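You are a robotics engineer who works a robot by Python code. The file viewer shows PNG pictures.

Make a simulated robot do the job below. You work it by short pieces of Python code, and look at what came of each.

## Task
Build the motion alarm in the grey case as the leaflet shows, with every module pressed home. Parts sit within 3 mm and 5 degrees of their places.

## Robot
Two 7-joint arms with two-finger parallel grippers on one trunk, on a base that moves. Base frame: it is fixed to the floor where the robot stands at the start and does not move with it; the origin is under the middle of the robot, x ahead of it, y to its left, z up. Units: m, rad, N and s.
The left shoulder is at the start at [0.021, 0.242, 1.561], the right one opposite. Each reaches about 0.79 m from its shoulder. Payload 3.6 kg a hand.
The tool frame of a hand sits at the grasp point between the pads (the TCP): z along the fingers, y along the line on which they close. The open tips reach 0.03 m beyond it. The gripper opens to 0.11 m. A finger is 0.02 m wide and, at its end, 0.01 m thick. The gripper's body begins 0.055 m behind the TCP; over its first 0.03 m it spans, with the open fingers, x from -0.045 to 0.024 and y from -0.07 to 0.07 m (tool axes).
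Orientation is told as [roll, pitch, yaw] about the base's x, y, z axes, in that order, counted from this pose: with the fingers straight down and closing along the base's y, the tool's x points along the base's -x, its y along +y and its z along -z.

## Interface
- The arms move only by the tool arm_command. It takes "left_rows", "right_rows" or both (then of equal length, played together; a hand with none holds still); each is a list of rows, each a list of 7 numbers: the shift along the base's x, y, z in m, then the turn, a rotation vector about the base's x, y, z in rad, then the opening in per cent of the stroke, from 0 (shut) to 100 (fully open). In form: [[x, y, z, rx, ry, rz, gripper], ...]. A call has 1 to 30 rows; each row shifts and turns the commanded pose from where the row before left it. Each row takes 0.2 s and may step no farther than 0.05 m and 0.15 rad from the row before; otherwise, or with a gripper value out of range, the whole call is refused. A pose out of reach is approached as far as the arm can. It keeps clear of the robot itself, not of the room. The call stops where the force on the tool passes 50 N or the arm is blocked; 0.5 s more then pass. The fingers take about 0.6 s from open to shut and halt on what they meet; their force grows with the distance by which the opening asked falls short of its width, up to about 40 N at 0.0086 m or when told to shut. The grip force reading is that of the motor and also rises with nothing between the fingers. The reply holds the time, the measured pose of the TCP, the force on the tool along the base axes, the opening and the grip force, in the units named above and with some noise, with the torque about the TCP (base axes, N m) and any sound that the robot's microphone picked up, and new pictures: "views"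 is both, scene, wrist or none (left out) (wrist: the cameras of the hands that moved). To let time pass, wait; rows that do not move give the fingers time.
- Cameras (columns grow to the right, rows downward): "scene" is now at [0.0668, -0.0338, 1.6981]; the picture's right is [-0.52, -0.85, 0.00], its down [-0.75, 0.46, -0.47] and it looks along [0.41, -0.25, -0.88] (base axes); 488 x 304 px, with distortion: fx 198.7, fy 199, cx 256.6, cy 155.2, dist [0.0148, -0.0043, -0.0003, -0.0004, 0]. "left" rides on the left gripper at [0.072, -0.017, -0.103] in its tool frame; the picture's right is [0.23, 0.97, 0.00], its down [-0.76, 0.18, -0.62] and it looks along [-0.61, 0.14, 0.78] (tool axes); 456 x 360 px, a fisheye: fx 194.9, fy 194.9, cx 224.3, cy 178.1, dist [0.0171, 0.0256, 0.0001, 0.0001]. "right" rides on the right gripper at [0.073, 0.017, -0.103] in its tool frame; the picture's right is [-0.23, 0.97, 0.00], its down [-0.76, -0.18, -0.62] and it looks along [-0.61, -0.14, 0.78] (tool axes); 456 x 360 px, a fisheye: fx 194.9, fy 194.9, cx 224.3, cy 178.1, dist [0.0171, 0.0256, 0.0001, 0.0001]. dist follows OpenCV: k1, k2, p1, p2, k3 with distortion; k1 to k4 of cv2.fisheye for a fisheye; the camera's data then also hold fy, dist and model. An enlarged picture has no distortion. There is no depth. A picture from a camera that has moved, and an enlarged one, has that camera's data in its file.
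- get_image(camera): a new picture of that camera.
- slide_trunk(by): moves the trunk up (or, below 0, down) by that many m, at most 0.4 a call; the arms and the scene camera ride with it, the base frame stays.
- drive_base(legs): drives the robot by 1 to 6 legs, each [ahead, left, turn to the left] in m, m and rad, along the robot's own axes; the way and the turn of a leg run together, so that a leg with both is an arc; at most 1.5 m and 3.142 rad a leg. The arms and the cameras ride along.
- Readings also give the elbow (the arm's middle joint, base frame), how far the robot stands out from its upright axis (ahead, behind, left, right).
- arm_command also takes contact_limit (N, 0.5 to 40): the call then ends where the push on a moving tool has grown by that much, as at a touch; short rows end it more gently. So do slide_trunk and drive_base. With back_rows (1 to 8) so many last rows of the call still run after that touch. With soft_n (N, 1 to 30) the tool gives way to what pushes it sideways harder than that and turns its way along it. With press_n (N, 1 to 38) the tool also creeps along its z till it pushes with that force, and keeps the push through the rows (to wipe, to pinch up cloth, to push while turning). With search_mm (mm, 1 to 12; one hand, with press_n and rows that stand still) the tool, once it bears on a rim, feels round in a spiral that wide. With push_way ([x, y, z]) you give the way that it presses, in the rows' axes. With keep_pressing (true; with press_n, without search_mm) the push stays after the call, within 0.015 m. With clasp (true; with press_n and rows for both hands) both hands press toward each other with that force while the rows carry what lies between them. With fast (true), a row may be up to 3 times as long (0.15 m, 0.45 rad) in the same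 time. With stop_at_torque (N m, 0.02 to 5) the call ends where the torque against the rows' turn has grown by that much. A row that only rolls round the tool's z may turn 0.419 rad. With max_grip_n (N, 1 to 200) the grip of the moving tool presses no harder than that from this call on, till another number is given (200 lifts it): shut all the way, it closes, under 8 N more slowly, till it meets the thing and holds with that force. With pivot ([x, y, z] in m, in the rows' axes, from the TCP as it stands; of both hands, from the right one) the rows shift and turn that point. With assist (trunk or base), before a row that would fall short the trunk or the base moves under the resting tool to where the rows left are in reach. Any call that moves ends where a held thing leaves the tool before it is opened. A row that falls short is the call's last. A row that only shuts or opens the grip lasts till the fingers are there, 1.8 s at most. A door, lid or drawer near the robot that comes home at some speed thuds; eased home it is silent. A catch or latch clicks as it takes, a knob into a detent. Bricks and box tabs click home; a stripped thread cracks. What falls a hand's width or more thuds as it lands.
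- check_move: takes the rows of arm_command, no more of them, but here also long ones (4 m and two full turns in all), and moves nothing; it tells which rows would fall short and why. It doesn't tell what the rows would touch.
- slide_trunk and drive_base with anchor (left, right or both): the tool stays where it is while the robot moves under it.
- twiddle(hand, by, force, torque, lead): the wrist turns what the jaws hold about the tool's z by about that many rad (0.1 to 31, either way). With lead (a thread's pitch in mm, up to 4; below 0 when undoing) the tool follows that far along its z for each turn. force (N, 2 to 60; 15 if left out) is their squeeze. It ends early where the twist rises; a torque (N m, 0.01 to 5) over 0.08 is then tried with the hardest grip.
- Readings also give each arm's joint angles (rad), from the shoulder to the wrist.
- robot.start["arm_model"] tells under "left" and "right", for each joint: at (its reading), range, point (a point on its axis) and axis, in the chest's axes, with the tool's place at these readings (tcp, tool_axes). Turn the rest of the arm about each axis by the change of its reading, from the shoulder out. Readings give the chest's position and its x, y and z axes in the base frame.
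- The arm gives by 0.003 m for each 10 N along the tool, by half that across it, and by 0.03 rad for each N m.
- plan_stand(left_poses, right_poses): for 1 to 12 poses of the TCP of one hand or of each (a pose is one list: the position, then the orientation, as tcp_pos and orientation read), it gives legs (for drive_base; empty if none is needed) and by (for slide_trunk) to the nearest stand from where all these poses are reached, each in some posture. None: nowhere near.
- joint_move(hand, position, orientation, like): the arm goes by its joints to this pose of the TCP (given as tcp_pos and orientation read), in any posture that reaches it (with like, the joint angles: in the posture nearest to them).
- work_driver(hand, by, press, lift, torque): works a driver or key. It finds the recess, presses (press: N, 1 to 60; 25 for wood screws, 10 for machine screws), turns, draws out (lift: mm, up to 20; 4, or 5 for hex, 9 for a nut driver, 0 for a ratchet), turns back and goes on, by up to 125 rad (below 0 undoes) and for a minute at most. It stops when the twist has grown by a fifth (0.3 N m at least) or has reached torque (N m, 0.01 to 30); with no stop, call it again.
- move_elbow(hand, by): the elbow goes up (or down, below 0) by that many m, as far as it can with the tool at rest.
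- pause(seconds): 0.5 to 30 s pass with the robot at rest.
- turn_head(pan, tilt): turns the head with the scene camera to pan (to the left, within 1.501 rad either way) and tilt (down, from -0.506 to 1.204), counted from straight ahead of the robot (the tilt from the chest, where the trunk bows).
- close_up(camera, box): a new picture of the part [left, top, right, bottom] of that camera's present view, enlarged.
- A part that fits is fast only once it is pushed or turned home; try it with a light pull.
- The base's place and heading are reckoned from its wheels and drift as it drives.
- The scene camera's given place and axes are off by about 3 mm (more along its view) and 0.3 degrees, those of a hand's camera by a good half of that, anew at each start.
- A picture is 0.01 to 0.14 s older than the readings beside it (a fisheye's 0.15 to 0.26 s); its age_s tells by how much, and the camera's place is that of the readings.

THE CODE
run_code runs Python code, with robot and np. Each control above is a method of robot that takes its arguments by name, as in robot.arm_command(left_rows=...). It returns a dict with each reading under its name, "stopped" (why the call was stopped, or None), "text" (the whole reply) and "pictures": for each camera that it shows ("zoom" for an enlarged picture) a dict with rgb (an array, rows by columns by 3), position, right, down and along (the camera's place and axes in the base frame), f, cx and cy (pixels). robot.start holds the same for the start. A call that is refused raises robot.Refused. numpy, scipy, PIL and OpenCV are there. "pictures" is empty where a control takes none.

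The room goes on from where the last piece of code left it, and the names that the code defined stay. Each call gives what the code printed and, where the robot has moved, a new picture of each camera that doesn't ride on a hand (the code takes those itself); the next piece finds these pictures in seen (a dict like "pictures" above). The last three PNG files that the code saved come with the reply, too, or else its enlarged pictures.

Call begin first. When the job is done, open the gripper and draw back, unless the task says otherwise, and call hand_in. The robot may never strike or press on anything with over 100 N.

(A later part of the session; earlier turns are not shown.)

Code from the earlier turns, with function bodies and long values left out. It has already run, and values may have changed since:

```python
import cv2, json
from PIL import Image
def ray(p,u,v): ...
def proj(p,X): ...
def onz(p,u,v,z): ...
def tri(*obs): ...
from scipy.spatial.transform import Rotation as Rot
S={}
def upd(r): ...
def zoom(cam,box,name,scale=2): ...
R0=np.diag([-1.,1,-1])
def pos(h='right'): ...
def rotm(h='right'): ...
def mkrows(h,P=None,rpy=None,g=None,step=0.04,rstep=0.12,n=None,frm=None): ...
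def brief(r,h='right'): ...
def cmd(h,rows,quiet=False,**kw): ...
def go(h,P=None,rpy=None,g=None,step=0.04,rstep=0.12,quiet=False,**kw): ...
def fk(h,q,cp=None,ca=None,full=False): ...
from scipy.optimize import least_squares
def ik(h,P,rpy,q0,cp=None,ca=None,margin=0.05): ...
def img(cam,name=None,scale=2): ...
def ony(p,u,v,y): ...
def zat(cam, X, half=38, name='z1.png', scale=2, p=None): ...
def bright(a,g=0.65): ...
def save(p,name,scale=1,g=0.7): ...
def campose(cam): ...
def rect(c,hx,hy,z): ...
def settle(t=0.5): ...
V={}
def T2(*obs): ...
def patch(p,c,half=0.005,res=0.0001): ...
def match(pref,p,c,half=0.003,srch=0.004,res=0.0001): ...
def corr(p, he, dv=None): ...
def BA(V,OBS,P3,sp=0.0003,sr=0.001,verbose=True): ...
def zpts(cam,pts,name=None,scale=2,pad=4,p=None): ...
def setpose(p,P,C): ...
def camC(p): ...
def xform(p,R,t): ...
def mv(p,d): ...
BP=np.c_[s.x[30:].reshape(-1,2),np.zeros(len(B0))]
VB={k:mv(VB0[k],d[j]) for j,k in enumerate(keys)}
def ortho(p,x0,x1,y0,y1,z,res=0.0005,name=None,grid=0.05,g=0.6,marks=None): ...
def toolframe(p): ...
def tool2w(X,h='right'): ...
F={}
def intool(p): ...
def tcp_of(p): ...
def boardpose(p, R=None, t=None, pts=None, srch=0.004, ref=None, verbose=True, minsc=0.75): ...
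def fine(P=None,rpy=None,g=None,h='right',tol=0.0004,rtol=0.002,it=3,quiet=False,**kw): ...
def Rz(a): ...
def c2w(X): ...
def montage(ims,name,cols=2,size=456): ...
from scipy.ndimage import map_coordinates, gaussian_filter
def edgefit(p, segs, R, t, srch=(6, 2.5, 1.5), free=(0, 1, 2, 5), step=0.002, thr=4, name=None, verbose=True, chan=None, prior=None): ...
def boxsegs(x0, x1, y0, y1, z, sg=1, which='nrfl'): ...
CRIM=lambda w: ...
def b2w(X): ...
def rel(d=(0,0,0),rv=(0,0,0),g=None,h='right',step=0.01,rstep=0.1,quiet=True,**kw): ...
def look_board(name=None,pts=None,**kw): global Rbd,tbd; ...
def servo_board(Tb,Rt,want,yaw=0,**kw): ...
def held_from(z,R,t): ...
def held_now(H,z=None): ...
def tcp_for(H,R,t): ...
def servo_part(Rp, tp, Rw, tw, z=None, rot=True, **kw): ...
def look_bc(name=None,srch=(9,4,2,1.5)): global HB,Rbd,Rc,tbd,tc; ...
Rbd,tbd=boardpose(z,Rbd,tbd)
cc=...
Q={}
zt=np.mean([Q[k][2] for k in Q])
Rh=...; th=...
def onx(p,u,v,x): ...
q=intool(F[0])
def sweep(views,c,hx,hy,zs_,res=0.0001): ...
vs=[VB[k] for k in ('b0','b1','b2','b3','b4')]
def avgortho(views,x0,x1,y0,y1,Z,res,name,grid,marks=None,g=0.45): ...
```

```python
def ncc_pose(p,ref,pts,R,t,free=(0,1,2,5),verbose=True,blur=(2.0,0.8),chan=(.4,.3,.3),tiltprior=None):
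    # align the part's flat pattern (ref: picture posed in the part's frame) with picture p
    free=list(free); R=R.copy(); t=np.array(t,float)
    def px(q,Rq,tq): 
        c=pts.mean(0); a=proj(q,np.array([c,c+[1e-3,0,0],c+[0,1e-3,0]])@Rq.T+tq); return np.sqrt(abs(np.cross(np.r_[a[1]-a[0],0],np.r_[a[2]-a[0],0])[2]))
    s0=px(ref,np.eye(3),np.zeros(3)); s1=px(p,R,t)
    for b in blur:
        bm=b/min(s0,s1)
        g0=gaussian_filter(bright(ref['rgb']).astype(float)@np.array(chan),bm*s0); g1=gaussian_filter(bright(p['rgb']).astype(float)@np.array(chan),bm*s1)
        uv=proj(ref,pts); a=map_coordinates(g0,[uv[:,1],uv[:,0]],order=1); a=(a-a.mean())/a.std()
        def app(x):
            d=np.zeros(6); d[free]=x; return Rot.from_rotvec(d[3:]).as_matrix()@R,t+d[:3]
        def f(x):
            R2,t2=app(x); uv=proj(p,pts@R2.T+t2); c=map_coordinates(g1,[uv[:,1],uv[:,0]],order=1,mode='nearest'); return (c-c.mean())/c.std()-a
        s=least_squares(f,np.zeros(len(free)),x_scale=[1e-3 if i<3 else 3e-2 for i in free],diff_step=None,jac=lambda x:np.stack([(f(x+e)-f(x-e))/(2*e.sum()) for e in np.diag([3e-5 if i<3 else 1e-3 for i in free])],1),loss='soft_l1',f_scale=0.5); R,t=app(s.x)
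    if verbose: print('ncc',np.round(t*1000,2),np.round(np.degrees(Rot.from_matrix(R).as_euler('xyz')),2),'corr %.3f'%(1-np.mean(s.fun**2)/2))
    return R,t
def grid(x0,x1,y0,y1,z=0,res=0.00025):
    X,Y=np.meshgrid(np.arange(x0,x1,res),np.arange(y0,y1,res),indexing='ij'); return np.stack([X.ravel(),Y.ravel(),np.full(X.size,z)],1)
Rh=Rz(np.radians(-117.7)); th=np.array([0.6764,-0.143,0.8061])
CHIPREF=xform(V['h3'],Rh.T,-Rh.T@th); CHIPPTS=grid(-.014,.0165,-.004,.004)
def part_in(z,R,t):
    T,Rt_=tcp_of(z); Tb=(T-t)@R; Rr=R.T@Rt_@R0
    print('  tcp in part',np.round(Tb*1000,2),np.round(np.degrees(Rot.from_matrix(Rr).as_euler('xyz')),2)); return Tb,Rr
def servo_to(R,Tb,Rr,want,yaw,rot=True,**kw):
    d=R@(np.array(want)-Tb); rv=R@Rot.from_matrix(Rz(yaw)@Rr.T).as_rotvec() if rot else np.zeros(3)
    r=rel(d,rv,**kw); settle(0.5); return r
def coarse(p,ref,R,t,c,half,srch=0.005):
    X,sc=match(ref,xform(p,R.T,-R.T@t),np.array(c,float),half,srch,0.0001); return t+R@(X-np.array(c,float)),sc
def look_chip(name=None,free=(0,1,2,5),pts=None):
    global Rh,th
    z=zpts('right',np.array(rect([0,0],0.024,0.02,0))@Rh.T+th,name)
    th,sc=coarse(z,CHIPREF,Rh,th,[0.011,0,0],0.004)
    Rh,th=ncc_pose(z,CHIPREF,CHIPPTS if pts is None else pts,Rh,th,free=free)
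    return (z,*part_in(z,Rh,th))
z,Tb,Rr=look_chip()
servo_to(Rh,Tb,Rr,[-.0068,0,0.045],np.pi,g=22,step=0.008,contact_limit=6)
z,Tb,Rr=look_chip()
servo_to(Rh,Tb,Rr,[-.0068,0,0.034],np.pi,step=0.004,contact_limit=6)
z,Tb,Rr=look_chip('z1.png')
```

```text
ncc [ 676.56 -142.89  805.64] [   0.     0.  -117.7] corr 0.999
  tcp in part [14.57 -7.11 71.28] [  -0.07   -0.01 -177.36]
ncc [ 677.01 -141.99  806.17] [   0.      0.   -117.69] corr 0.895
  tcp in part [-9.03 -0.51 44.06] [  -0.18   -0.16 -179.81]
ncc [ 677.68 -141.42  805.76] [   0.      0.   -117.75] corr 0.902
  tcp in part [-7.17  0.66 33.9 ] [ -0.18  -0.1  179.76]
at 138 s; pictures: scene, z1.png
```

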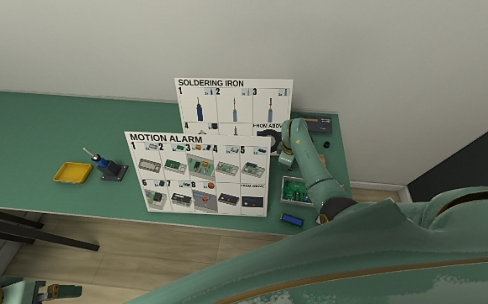

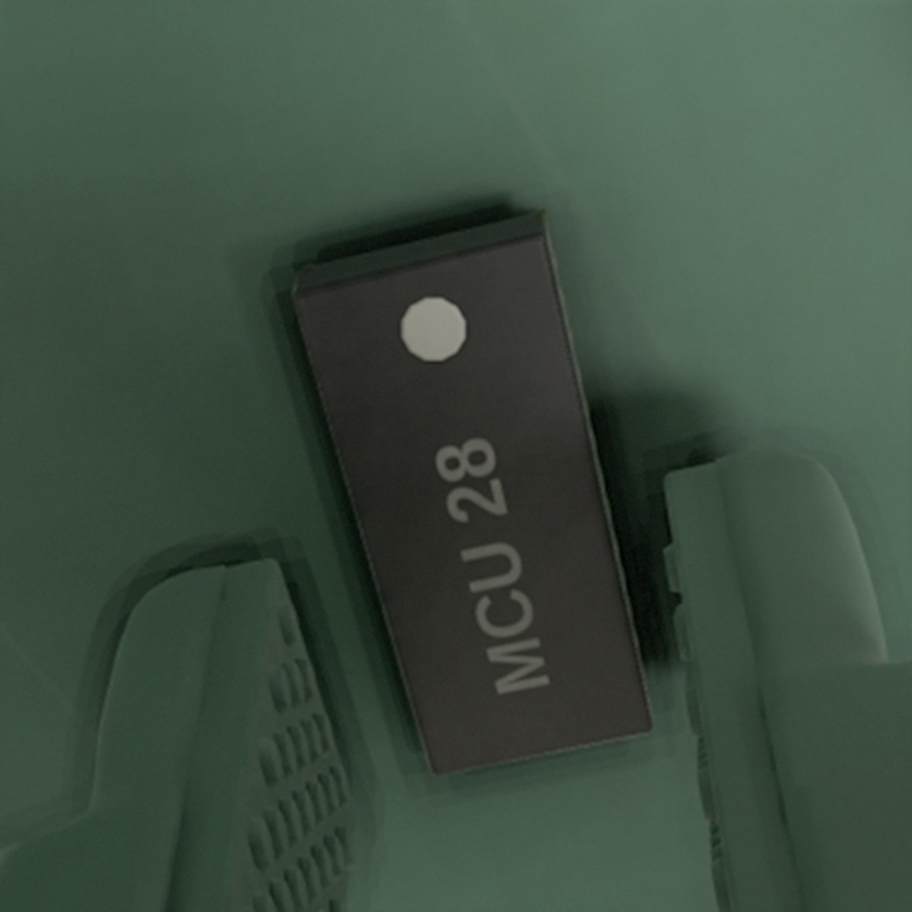

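```python
servo_to(Rh,Tb,Rr,[-.0068,0,0.0266],np.pi,rot=False,step=0.002,contact_limit=6)
z,Tb,Rr=look_chip()
if abs(Tb[2]-0.0266)>0.0004 or abs(Tb[0]+0.0068)>0.0008:
    servo_to(Rh,Tb,Rr,[-.0068,0,0.0266],np.pi,rot=False,step=0.002,contact_limit=6); z,Tb,Rr=look_chip()
cmd('right',[[0,0,0,0,0,0,0]],max_grip_n=25); brief(settle(0.6))
z,Tb,Rr=look_chip(); HH=held_from(z,Rh,th)
rel([0,0,0.02],step=0.005); brief(settle(0.6)); Rh,th=held_now(HH)
z,Tb,Rr=look_chip('z1.png'); HH=held_from(z,Rh,th)
```

```text
ncc [ 676.83 -142.28  805.88] [   0.      0.   -117.73] corr 0.927
  tcp in part [-6.3  -0.3  25.89] [ -0.12  -0.12 179.77]
ncc [ 676.15 -141.76  805.87] [   0.      0.   -117.75] corr 0.923
  tcp in part [-6.37 -0.41 27.94] [ -0.11  -0.08 179.77]
right pos [ 0.6812 -0.1363  0.8327] rpy [0.007, -0.004, 1.083] F [-0.2, -0.1, -0.1] T [-0.03, 0.02, 0.04] w 0.0149 gf 23.4 | stop: None []
right pos [ 0.6812 -0.1363  0.8328] rpy [0.007, -0.006, 1.083] F [-0.1, -0.3, 2.0] T [-0.05, 0.0, 0.01] w 0.0149 gf 23.6 | stop: None []
ncc [ 677.42 -141.39  806.44] [   0.      0.   -117.63] corr 0.884
  tcp in part [-6.78  0.32 27.32] [  0.25  -0.2  179.78]
right pos [ 0.6807 -0.1362  0.8535] rpy [0.005, -0.006, 1.083] F [-0.8, -0.3, -1.3] T [-0.01, 0.0, -0.02] w 0.0149 gf 23.0 | stop: None []
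ncc [ 675.96 -140.9   826.07] [  -0.03    0.15 -117.74] corr 0.884
  tcp in part [-6.76  0.36 27.35] [  0.33  -0.21 179.79]
at 144 s; pictures: scene, z1.png
```

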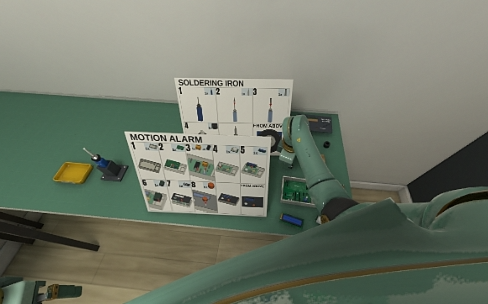

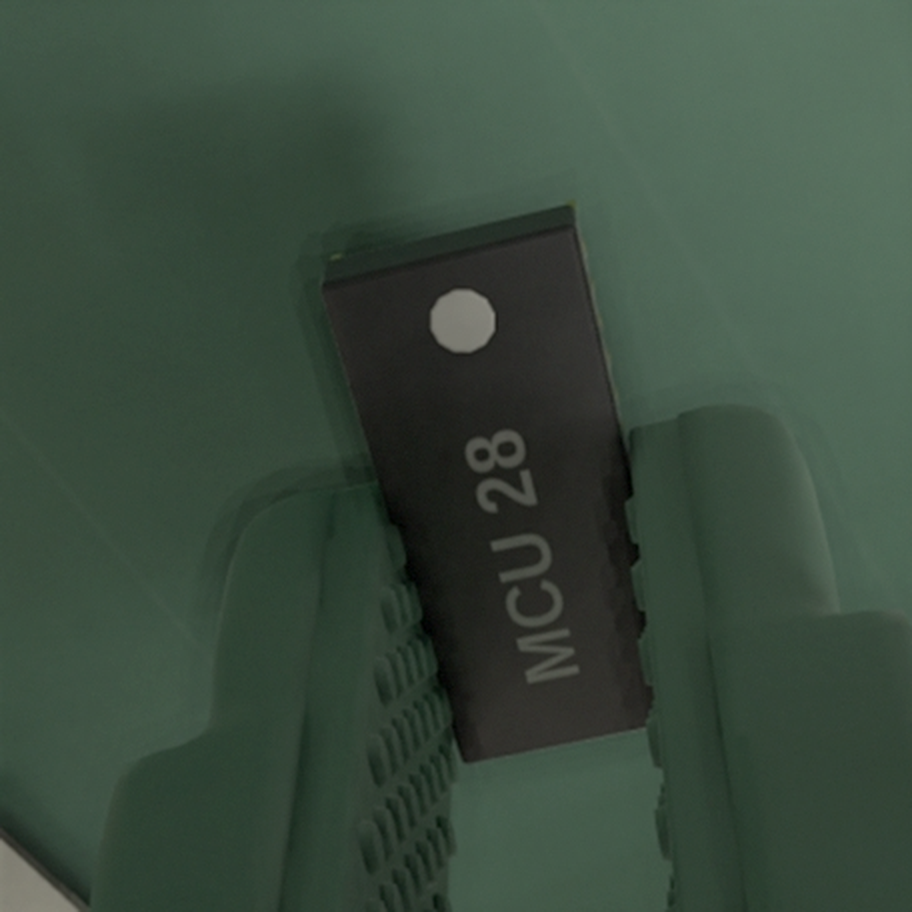

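```python
q=intool(z); print([np.round(onz(q,u/2-.25,v/2-.25,0.02735)*1000,2) for u,v in [(324,287),(574,226),(464,764),(651,724)]])
go('right',[0.66,-0.17,0.895],step=0.02,quiet=True)
CHIP_T=np.array([-.0205,-.0011,0.0075])
P_,rpy_=tcp_for(HH,Rbd,b2w(CHIP_T+[0,0,0.05])[0]); print(P_,rpy_)
rows=mkrows('right',P_,rpy_,step=0.02,rstep=0.1); print(robot.check_move(right_rows=rows)['text'])
cmd('right',rows); settle(0.5); print(S['right_joint angles'],S['right_elbow'])
z,Tb,Rt=look_board('z1.png',srch=0.005)
```

```text
[array([24.46, -7.69, 27.35]), array([24.68,  7.8 , 27.35]), array([-10.99,  -7.68,  27.35]), array([-10.72,   5.71,  27.35])]
[ 0.5464 -0.1592  0.8904] [ 0.0069 -0.0064  2.9342]
every row is in reach
right pos [ 0.5485 -0.1578  0.8887] rpy [0.005, 0.0, 2.93] F [0.6, -0.1, 0.2] T [-0.01, -0.01, 0.0] w 0.0149 gf 23.3 | stop: None []
[-0.134, 0.213, -0.136, 1.927, 2.581, 2.145, -0.038] [0.2927, -0.2886, 1.0624]
board [ 570.32 -162.55  805.05] [  0.     0.09 -11.6 ] 12 rms 0.00
  tcp in board [-24.25   1.05  83.81] [  0.28   0.09 179.51]
at 149 s; pictures: scene, z1.png
```

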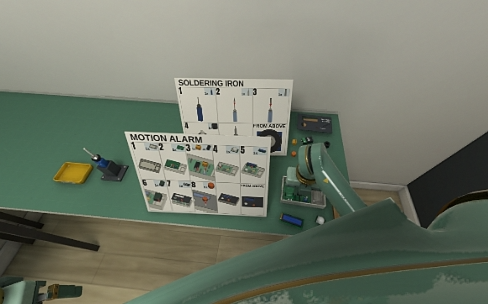

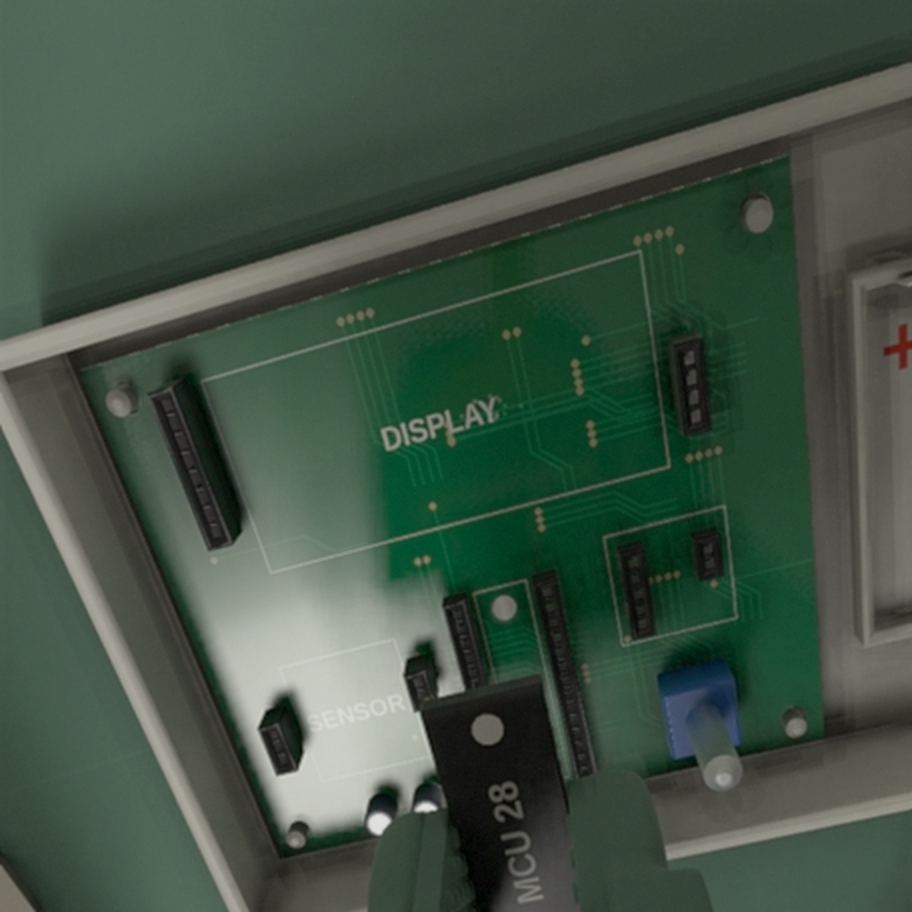

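```python
HH=(np.diag([1.,-1,-1]),np.array([0.0068,0.00005,0.02735]))
BP2=np.vstack([BP[3:],np.array([[.0313,-.0115,0],[.0278,-.0215,0],[.0122,.0064,0],[.0012,-.0195,0],[.0012,-.039,0],[.0128,.0437,0],[-.0168,-.039,0],[-.0205,-.0125,0],[.0155,-.0203,0],[-.0245,.0205,0]])])
def part_err(H,z,T,yaw=0):
    Rp,tp=held_now(H,z); d=(tp-tbd)@Rbd-T; e=Rot.from_matrix(Rz(yaw).T@Rbd.T@Rp).as_euler('xyz')
    print('  part off its seat',np.round(d*1000,2),np.round(np.degrees(e),2)); return Rp,tp,d,e
def look(H,T,name=None,srch=0.004,yaw=0):
    global Rbd,tbd
    z=zpts('right',b2w(rect([0,0],0.043,0.053,0)),name)
    Rbd,tbd=boardpose(z,Rbd,tbd,pts=BP2,srch=srch)
    return (z,*part_err(H,z,T,yaw))
def step_to(H,T,dz,st,rot=True,off=(0,0),name=None,**kw):
    z,Rp,tp,d,e=st
    kw.setdefault('contact_limit',6); kw.setdefault('step',0.005)
    r=servo_part(Rp,tp,Rbd,b2w(T+[off[0],off[1],dz])[0],z,rot=rot,**kw)
    return r,look(H,T,name)
st=look(HH,CHIP_T)
for dz in (0.02,0.009,0.007):
    r,st=step_to(HH,CHIP_T,dz,st,name='z1.png')
    if r['stopped']: break
z2_=zpts('right',b2w(rect([-.018,-.001],0.024,0.02,0.008)),'z2.png')
```

```text
board [ 570.34 -162.58  805.09] [ -0.02  -0.04 -11.63] 19 rms 0.23
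  part off its seat [ 3.2   1.9  48.97] [-0.26  0.04 -0.46]
board [ 570.25 -162.75  804.15] [  0.11  -0.19 -11.6 ] 19 rms 0.32
  part off its seat [-0.26  0.43 20.72] [-0.38  0.23  0.01]
board [ 570.61 -163.98  805.28] [  0.1   -0.38 -11.48] 18 rms 0.21
  part off its seat [-0.74 -0.62  8.86] [0.15 0.02 0.02]
board [ 570.36 -163.14  806.06] [  0.02  -0.02 -11.58] 17 rms 0.00
  part off its seat [ 0.99 -0.17  7.3 ] [ 0.25 -0.29  0.02]
at 154 s; pictures: scene, z1.png, z2.png
```

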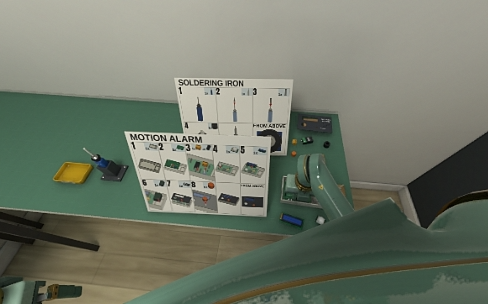

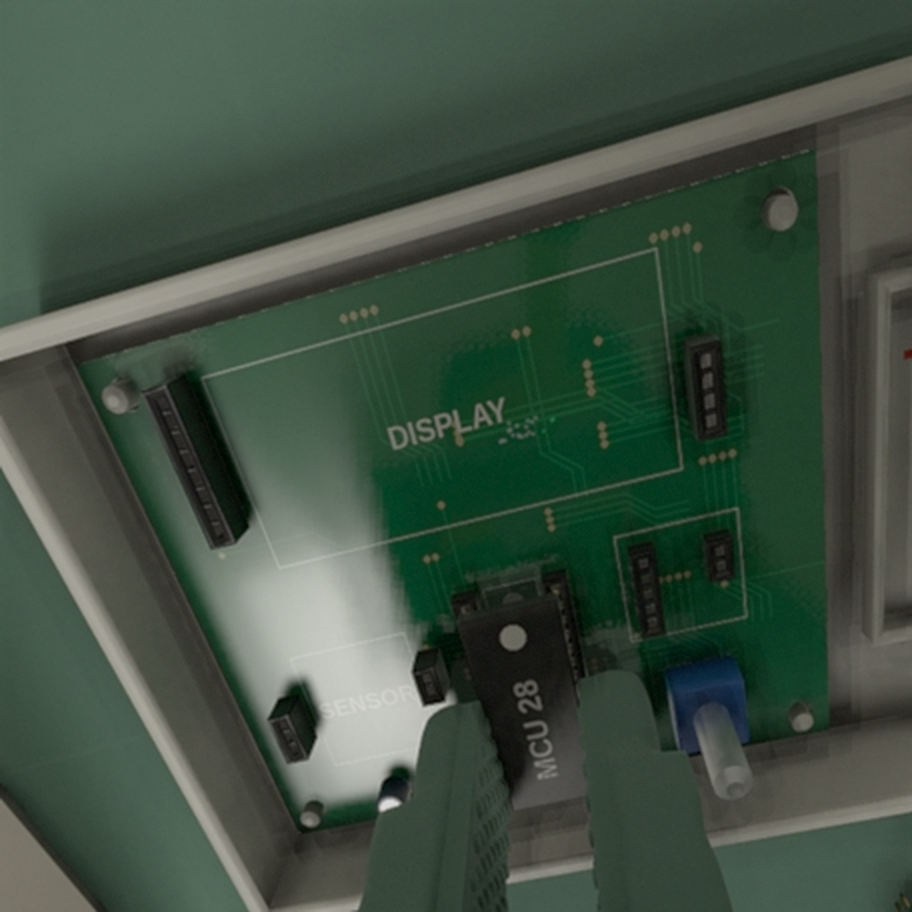

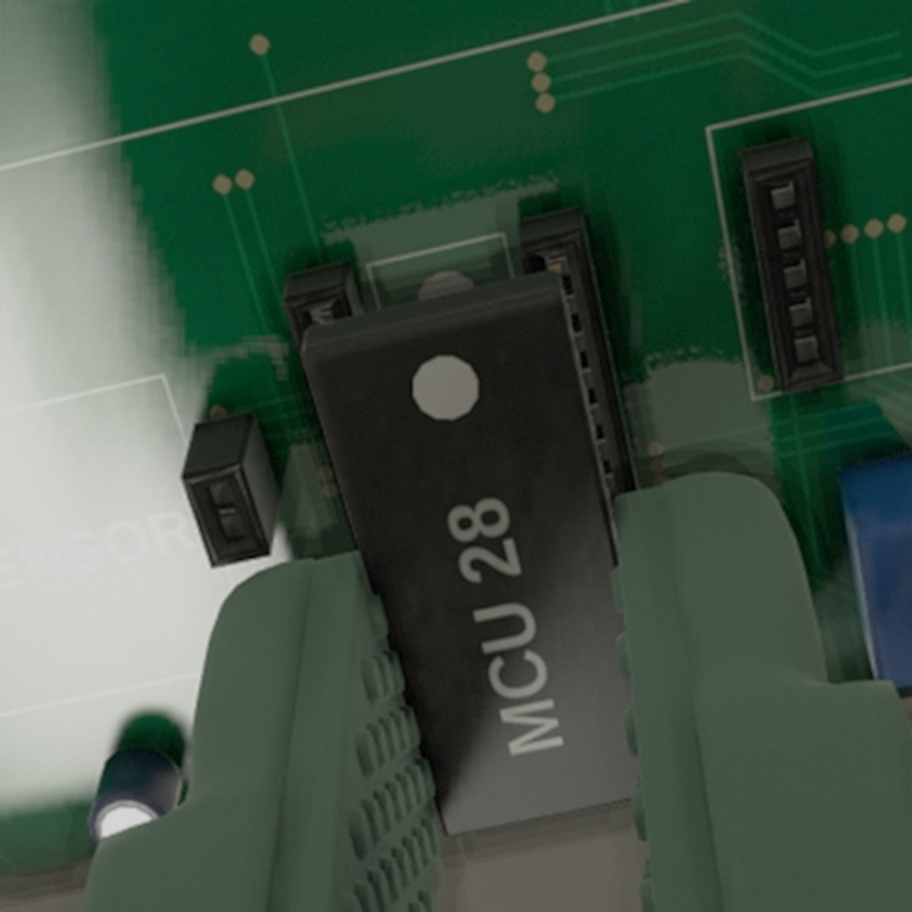

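```python
for dz in (0.0056,0.0044,0.003):
    r,st=step_to(HH,CHIP_T,dz,st,rot=False,step=0.001,contact_limit=5)
    print('   F',S['right_wrist_force'])
    if r['stopped']: break
z2_=zpts('right',b2w(rect([-.018,-.001],0.024,0.02,0.008)),'z2.png')
```

```text
board [ 569.67 -162.94  804.92] [  0.06   0.13 -11.92] 17 rms 0.00
  part off its seat [0.3  0.15 5.62] [ 0.19 -0.41  0.28]
   F [-0.1, 0.5, -0.4]
board [ 569.55 -162.2   804.32] [  0.1   -0.15 -11.82] 17 rms 0.19
  part off its seat [ 0.68 -0.27  3.49] [ 0.2  -0.26  0.2 ]
   F [0.0, 0.2, -0.3]
board [ 569.32 -162.7   805.01] [  0.    -0.2  -11.75] 17 rms 0.18
  part off its seat [ 0.42 -0.39  3.24] [ 0.24 -0.26  0.15]
   F [1.4, -0.5, -0.3]
at 158 s; pictures: scene, z2.png
```

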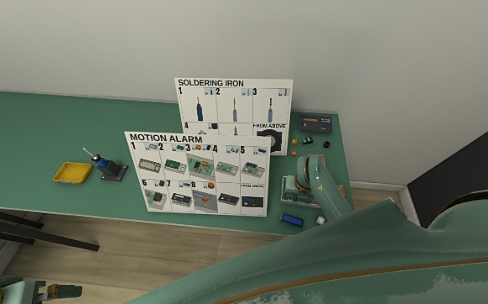

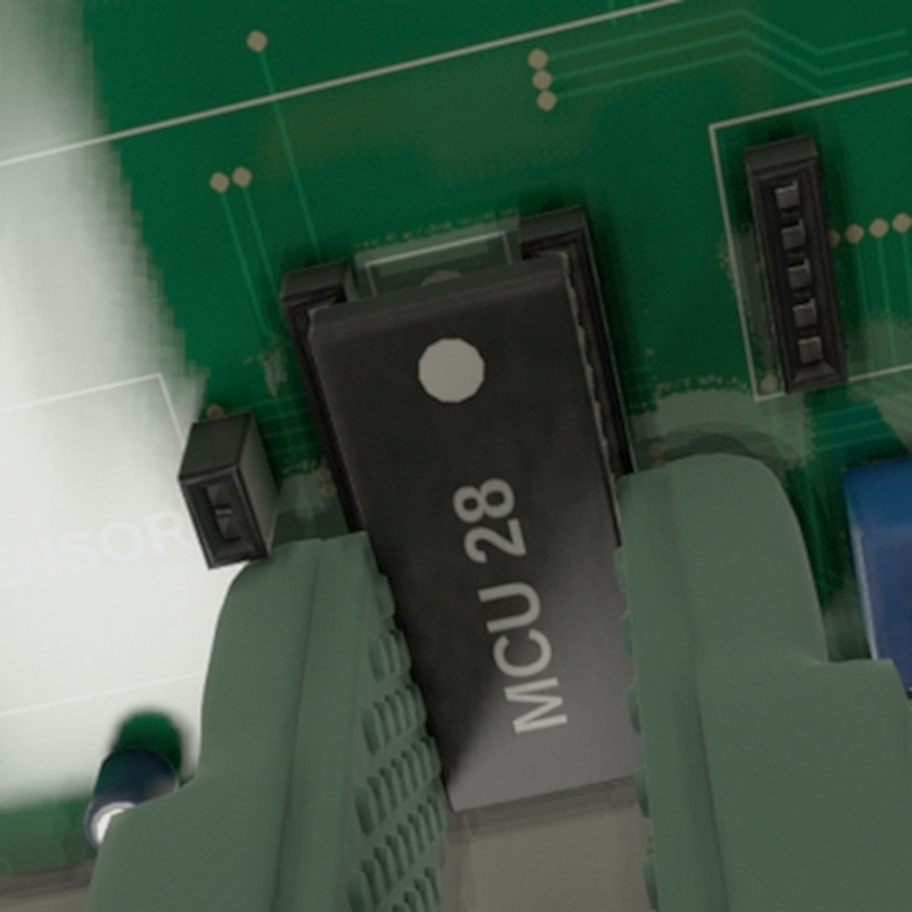

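```python
rel(Rbd@[-0.0004,0.0003,-0.0008],contact_limit=5,step=0.0005); settle(0.5); st=look(HH,CHIP_T)
r=cmd('right',[[0,0,0,0,0,0,0]]*8,press_n=6); brief(settle(0.5))
st=look(HH,CHIP_T)
z2_=zpts('right',b2w(rect([-.018,-.001],0.024,0.02,0.008)),'z2.png')
Rh,th=held_now(HH,z2_); Rh,th=ncc_pose(z2_,CHIPREF,CHIPPTS,Rh,th); part_in(z2_,Rh,th); print((th-tbd)@Rbd*1000)
```

```text
board [ 568.75 -162.64  804.94] [  0.11  -0.13 -11.61] 17 rms 0.00
  part off its seat [ 0.44 -0.23  3.14] [ 0.02 -0.34  0.02]
right pos [ 0.5441 -0.158   0.843 ] rpy [-0.002, 0.007, 2.941] F [1.8, -0.9, 3.8] T [-0.05, -0.01, 0.04] w 0.0149 gf 24.3 | stop: None ['heard: snap']
right pos [ 0.5441 -0.1579  0.843 ] rpy [-0.002, 0.007, 2.941] F [2.1, 0.3, 2.9] T [-0.04, 0.0, 0.02] w 0.0149 gf 23.8 | stop: None []
board [ 568.48 -162.51  805.01] [  0.01  -0.13 -11.57] 17 rms 0.00
  part off its seat [ 0.73 -0.22  3.14] [ 0.12 -0.36 -0.01]
ncc [ 548.64 -159.9   815.22] [  0.13  -0.48 -11.51] corr 0.754
  tcp in part [-6.63  0.16 27.74] [  0.     0.   179.93]
[-19.933   -1.4237  10.2538]
at 161 s; pictures: scene, z2.png
```

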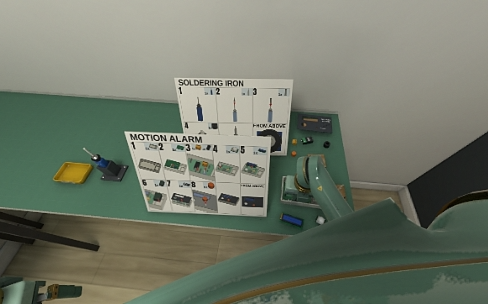

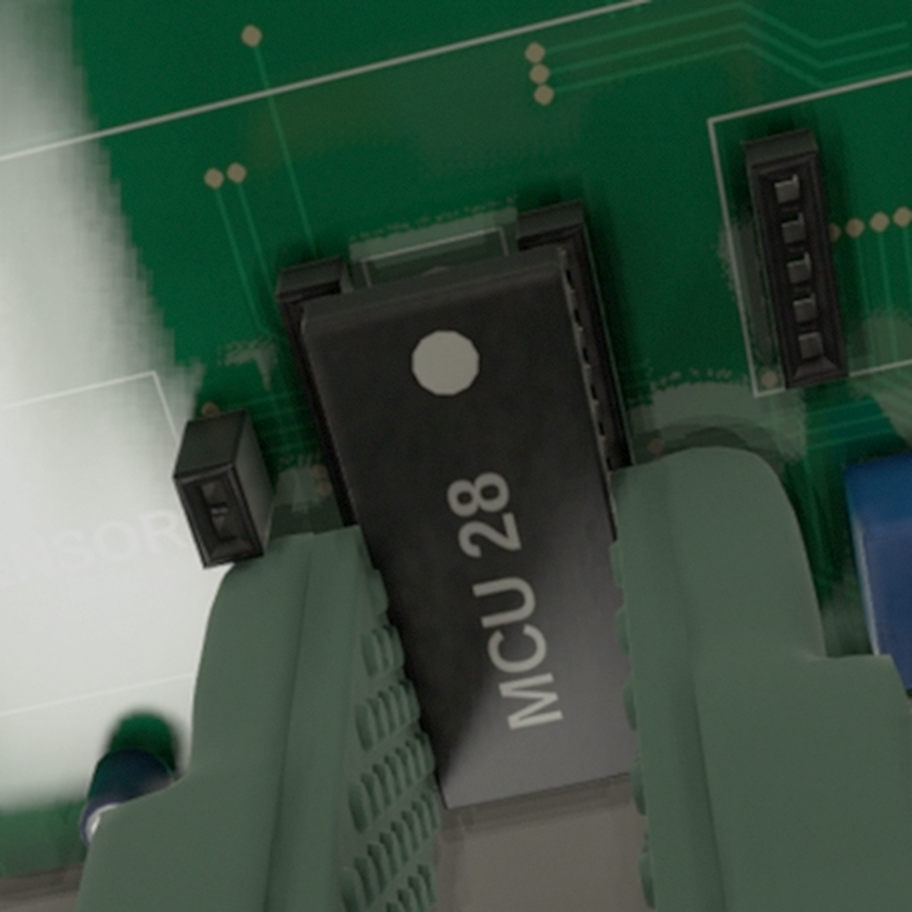

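```python
r=rel([0,0,0.003],step=0.001,quiet=False,contact_limit=12); brief(settle(1.0))
st=look(HH,CHIP_T,'z1.png')
z2_=zpts('right',b2w(rect([-.018,-.001],0.024,0.02,0.008)),'z2.png')
```

```text
right pos [ 0.5425 -0.1579  0.8441] rpy [-0.005, 0.005, 2.941] F [1.1, 0.0, -0.1] T [-0.02, -0.02, 0.02] w 0.0149 gf 23.2 | stop: None []
right pos [ 0.5426 -0.1579  0.8441] rpy [-0.005, 0.005, 2.939] F [0.1, -0.2, -0.2] T [-0.06, 0.01, 0.0] w 0.0149 gf 23.5 | stop: None []
board [ 567.68 -162.01  806.05] [  0.48  -0.16 -11.63] 17 rms 0.00
  part off its seat [ 0.74 -0.16  3.12] [-0.14 -0.21 -0.02]
at 163 s; pictures: scene, z1.png, z2.png
```

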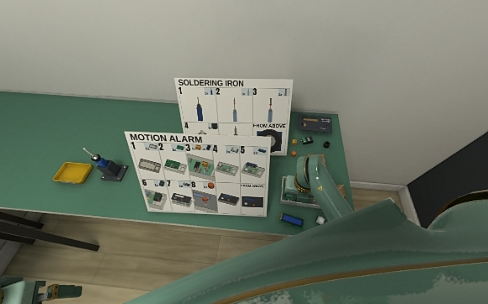

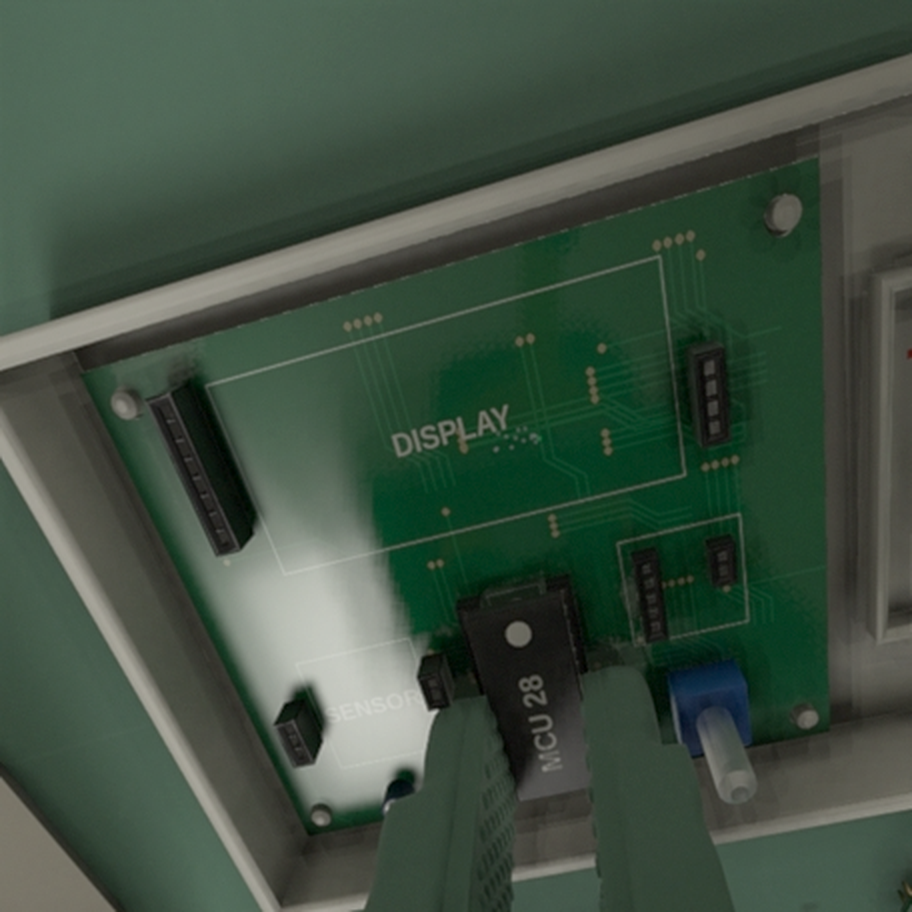

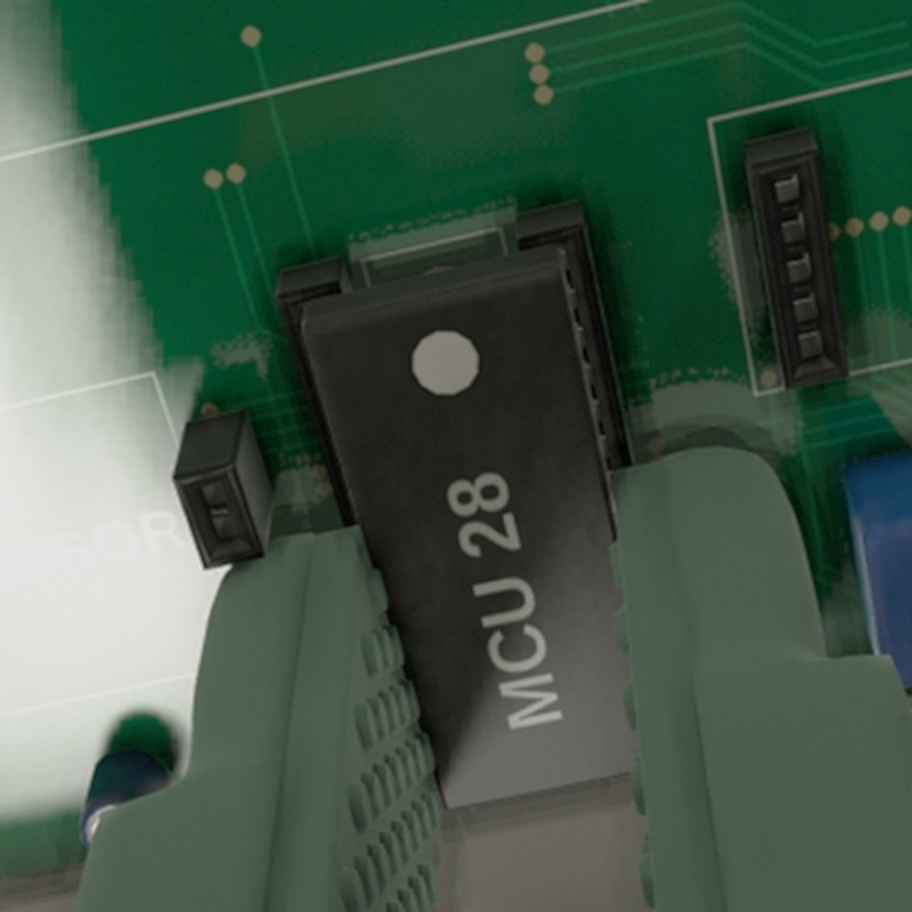

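```python
r=rel([0,0,-0.004],step=0.0007,quiet=False,contact_limit=4); brief(settle(0.6))
st=look(HH,CHIP_T)
cmd('right',[[0,0,0,0,0,0,16.5]]); settle(0.5)
rel([0,0,0.045],step=0.008,quiet=False)
fine([0.575,-0.165,0.89],[0,0,1.37],g=70,it=1)
z=zpts('right',c2w([[a,b,0.02] for a in(-.052,.052) for b in (.062,-.102)]),'z1.png')
Rbd,tbd=boardpose(z,Rbd,tbd,pts=BP2)
Rc,tc=edgefit(z,CRIM('nrlf'),Rbd.copy()*0+Rz(Rot.from_matrix(Rbd).as_euler('xyz')[2]),tbd,srch=(9,4,2,1.5),free=(0,1,2,5))
print('board in case',np.round((tbd-tc)@Rc*1000,2),np.round(np.degrees(Rot.from_matrix(Rc.T@Rbd).as_euler('xyz')),2))
z2_=zpts('right',b2w(rect([-.0205,-.001],0.022,0.012,0.008)),'z2.png')
Rh,th=ncc_pose(z2_,CHIPREF,CHIPPTS,Rbd,b2w([-.020,-.0013,.0104])[0]); print((th-tbd)@Rbd*1000)
```

```text
right pos [ 0.5434 -0.1578  0.845 ] rpy [-0.001, 0.004, 2.94] F [0.2, -0.7, 1.3] T [-0.1, 0.08, 0.03] w 0.0149 gf 23.6 | stop: stopped in row 4 (right hand): the force on the tool changed by as much as was asked; the commanded pose now lies on the row's line, as far along as the tool got ["stopped in row 4 (right hand): the force on the tool changed by as much as was asked; the commanded pose now lies on the row's line, as far along as the tool got"]
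right pos [ 0.5434 -0.1578  0.845 ] rpy [-0.001, 0.004, 2.94] F [-0.9, -0.8, 2.1] T [-0.05, 0.04, -0.04] w 0.0149 gf 23.6 | stop: None []
board [ 569.13 -161.63  804.99] [  0.18   0.   -11.64] 17 rms 0.11
  part off its seat [ 0.74 -0.19  3.1 ] [-0.06 -0.34  0.02]
right pos [ 0.5433 -0.1555  0.8449] rpy [-0.006, 0.004, 2.941] F [0.7, 0.9, 6.6] T [0.13, 0.0, 0.0] w 0.0188 gf 3.7 | stop: None []
right pos [ 0.5424 -0.1569  0.8888] rpy [-0.001, 0.007, 2.94] F [0.4, -0.3, -0.1] T [0.02, -0.01, -0.01] w 0.018 gf 0.0 | stop: None []
right pos [ 0.5755 -0.1659  0.8905] rpy [-0.004, 0.0, 1.37] F [1.4, 0.3, -0.5] T [-0.02, 0.02, -0.02] w 0.0767 gf 0.1 | stop: None []
board [ 569.62 -160.13  804.03] [  0.01  -0.11 -11.62] 17 rms 0.00
fit [ 569.87 -159.97  804.1 ] [  0.     0.   -11.41] n 230/252 med 0.06 px
board in case [-0.22 -0.21 -0.07] [ 0.01 -0.11 -0.21]
ncc [ 549.26 -157.61  814.71] [  0.01  -0.11 -11.67] corr 0.977
[-20.4295  -1.6247  10.7165]
at 171 s; pictures: scene, z1.png, z2.png
```

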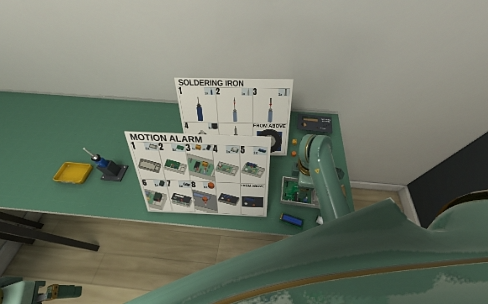

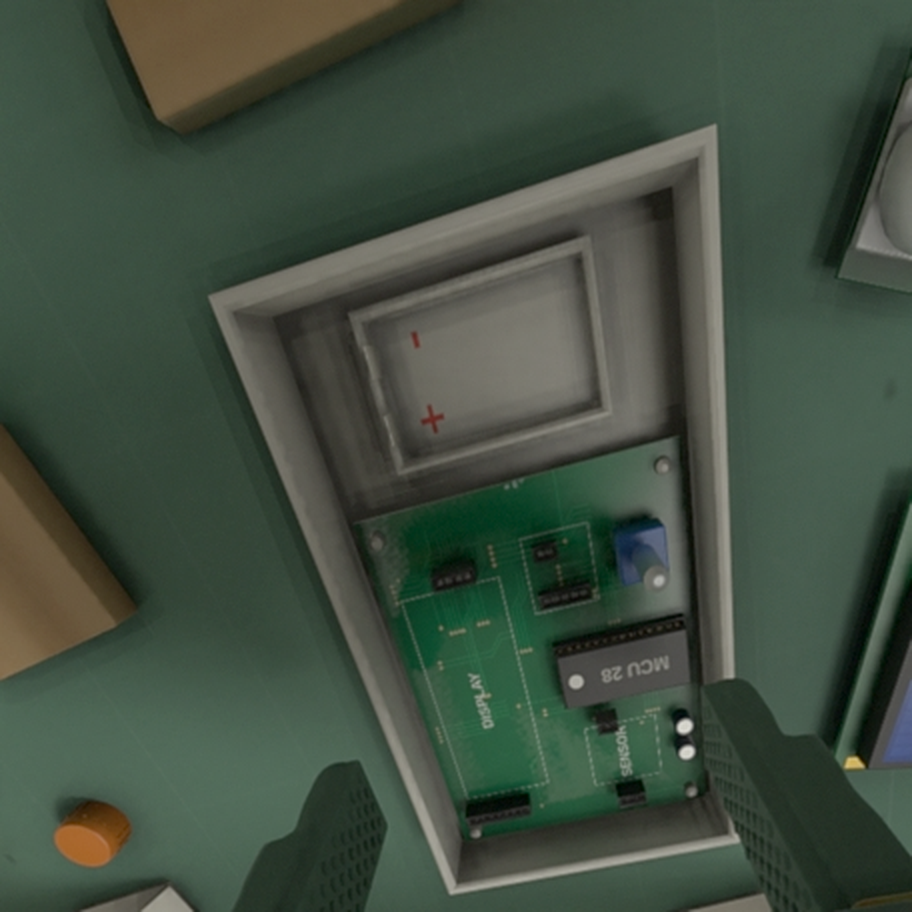

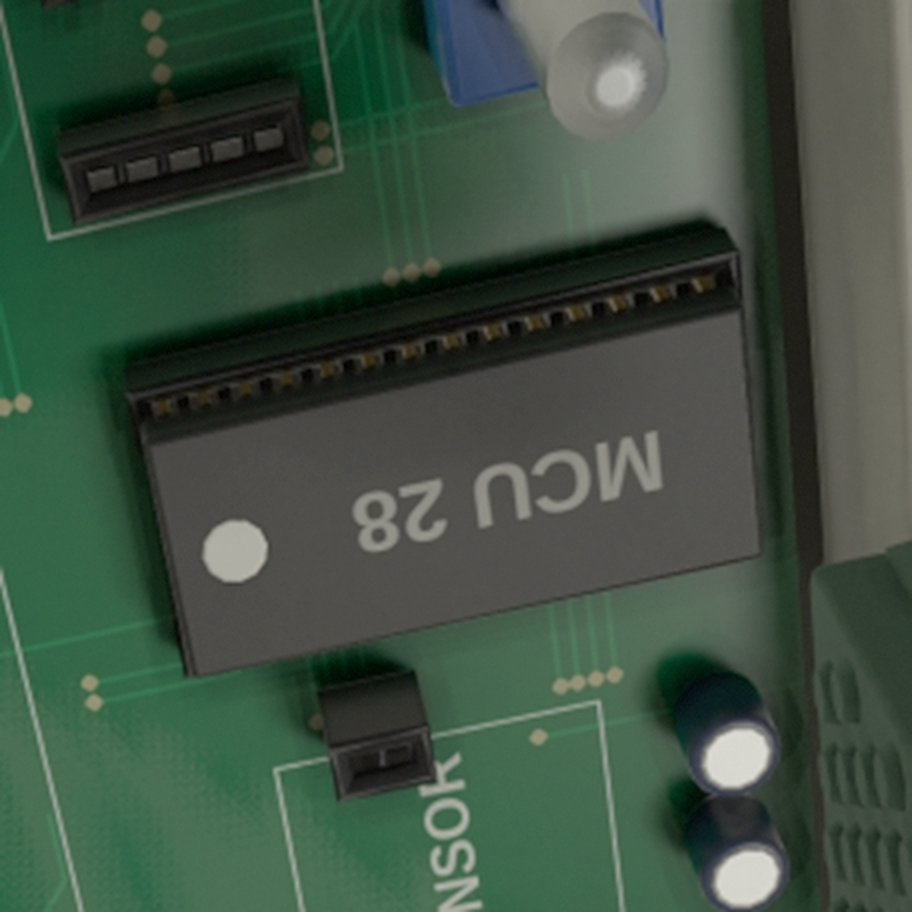

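```python
def lookT(name=None,srch=0.004):
    global Rbd,tbd
    z=zpts('right',b2w(rect([0,0],0.043,0.053,0)),name)
    Rbd,tbd=boardpose(z,Rbd,tbd,pts=BP2,srch=srch)
    return (z,*part_in(z,Rbd,tbd))
cmd('right',[[0,0,0,0,0,0,0]],max_grip_n=15,quiet=True); settle(0.5)
z,Tb,Rr=lookT()
for Z in (0.055,0.044):
    servo_to(Rbd,Tb,Rr,[-.0205,-.0011,Z],np.pi/2,step=0.008,contact_limit=6); z,Tb,Rr=lookT()
r=rel(Rbd@([-.0205,-.0011,0.038]-Tb),step=0.001,contact_limit=4); settle(0.5); z,Tb,Rr=lookT()
for Fz in (8,16):
    r=cmd('right',[[0,0,0,0,0,0,0]]*8,press_n=Fz); z,Tb,Rr=lookT('z1.png')
```

```text
board [ 570.18 -161.35  804.39] [ -0.18  -0.02 -11.68] 20 rms 0.17
  tcp in part [ 5.47 -3.82 85.18] [-0.07  0.15 90.15]
board [ 570.14 -161.52  805.25] [ -0.21   0.03 -11.58] 15 rms 0.17
  tcp in part [-21.2   -0.84  55.87] [-0.05 -0.33 90.09]
board [ 570.87 -160.78  804.06] [ -0.1   -0.23 -11.57] 14 rms 0.28
  tcp in part [-20.67  -0.36  43.81] [ 0.1   0.32 90.07]
right pos [ 0.5511 -0.1584  0.848 ] rpy [0.001, 0.003, 1.37] F [0.7, -0.3, 1.4] T [0.02, -0.01, 0.01] w 0.0001 gf 6.2 | stop: stopped in row 5 (right hand): the force on the tool changed by as much as was asked; the commanded pose now lies on the row's line, as far along as the tool got ["stopped in row 5 (right hand): the force on the tool changed by as much as was asked; the commanded pose now lies on the row's line, as far along as the tool got"]
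board [ 569.97 -159.55  805.45] [  0.05   0.1  -11.58] 13 rms 0.18
  tcp in part [-20.61  -1.27  42.14] [-0.13  0.34 90.06]
right pos [ 0.5512 -0.1583  0.8479] rpy [-0.001, 0.003, 1.37] F [-1.3, -1.7, 6.0] T [-0.01, 0.05, 0.03] w 0.0001 gf 6.8 | stop: None []
board [ 569.97 -159.55  805.45] [  0.05   0.1  -11.58] 13 rms 0.00
  tcp in part [-20.59  -1.17  42.05] [-0.14  0.34 90.04]
right pos [ 0.5514 -0.1581  0.8478] rpy [-0.001, 0.003, 1.368] F [-3.2, -2.5, 14.3] T [-0.02, 0.09, -0.02] w 0.0001 gf 6.3 | stop: None []
board [ 570.22 -159.35  805.57] [ -0.07   0.14 -11.72] 13 rms 0.18
  tcp in part [-20.64  -1.3   41.9 ] [-0.24  0.24 90.15]
at 187 s; pictures: scene, z1.png
```

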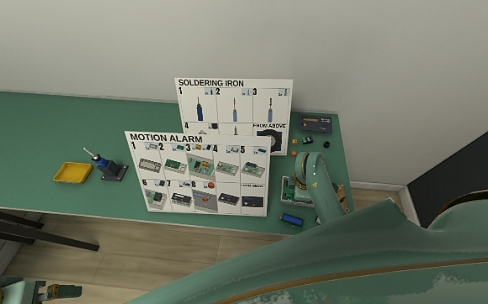

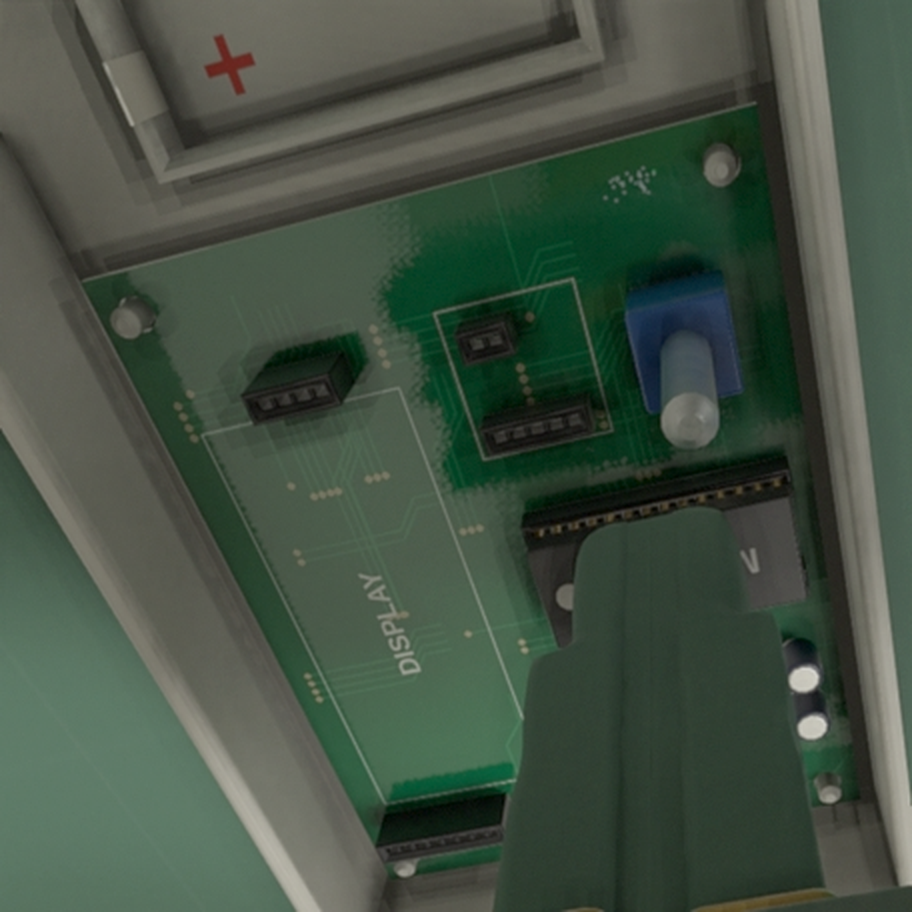

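```python
for Fz in (25,35):
    r=cmd('right',[[0,0,0,0,0,0,0]]*10,press_n=Fz); z,Tb,Rr=lookT('z1.png')
    if Tb[2]<0.040: break
```

```text
right pos [ 0.5514 -0.1583  0.8465] rpy [-0.007, 0.006, 1.367] F [-1.3, -1.9, 24.2] T [-0.03, 0.05, -0.01] w 0.0001 gf 6.9 | stop: None []
board [ 570.85 -160.54  805.65] [ -0.04   0.02 -11.71] 13 rms 0.18
  tcp in part [-20.77  -1.3   41.9 ] [-0.46  0.23 90.13]
right pos [ 0.5517 -0.158   0.8464] rpy [-0.007, 0.004, 1.367] F [-3.0, -1.5, 32.9] T [-0.08, 0.12, -0.04] w 0.0001 gf 5.9 | stop: None []
board [ 571.14 -160.27  805.6 ] [ -0.01  -0.06 -11.74] 13 rms 0.18
  tcp in part [-20.73  -1.28  41.87] [-0.39  0.2  90.14]
at 191 s; pictures: scene, z1.png
```

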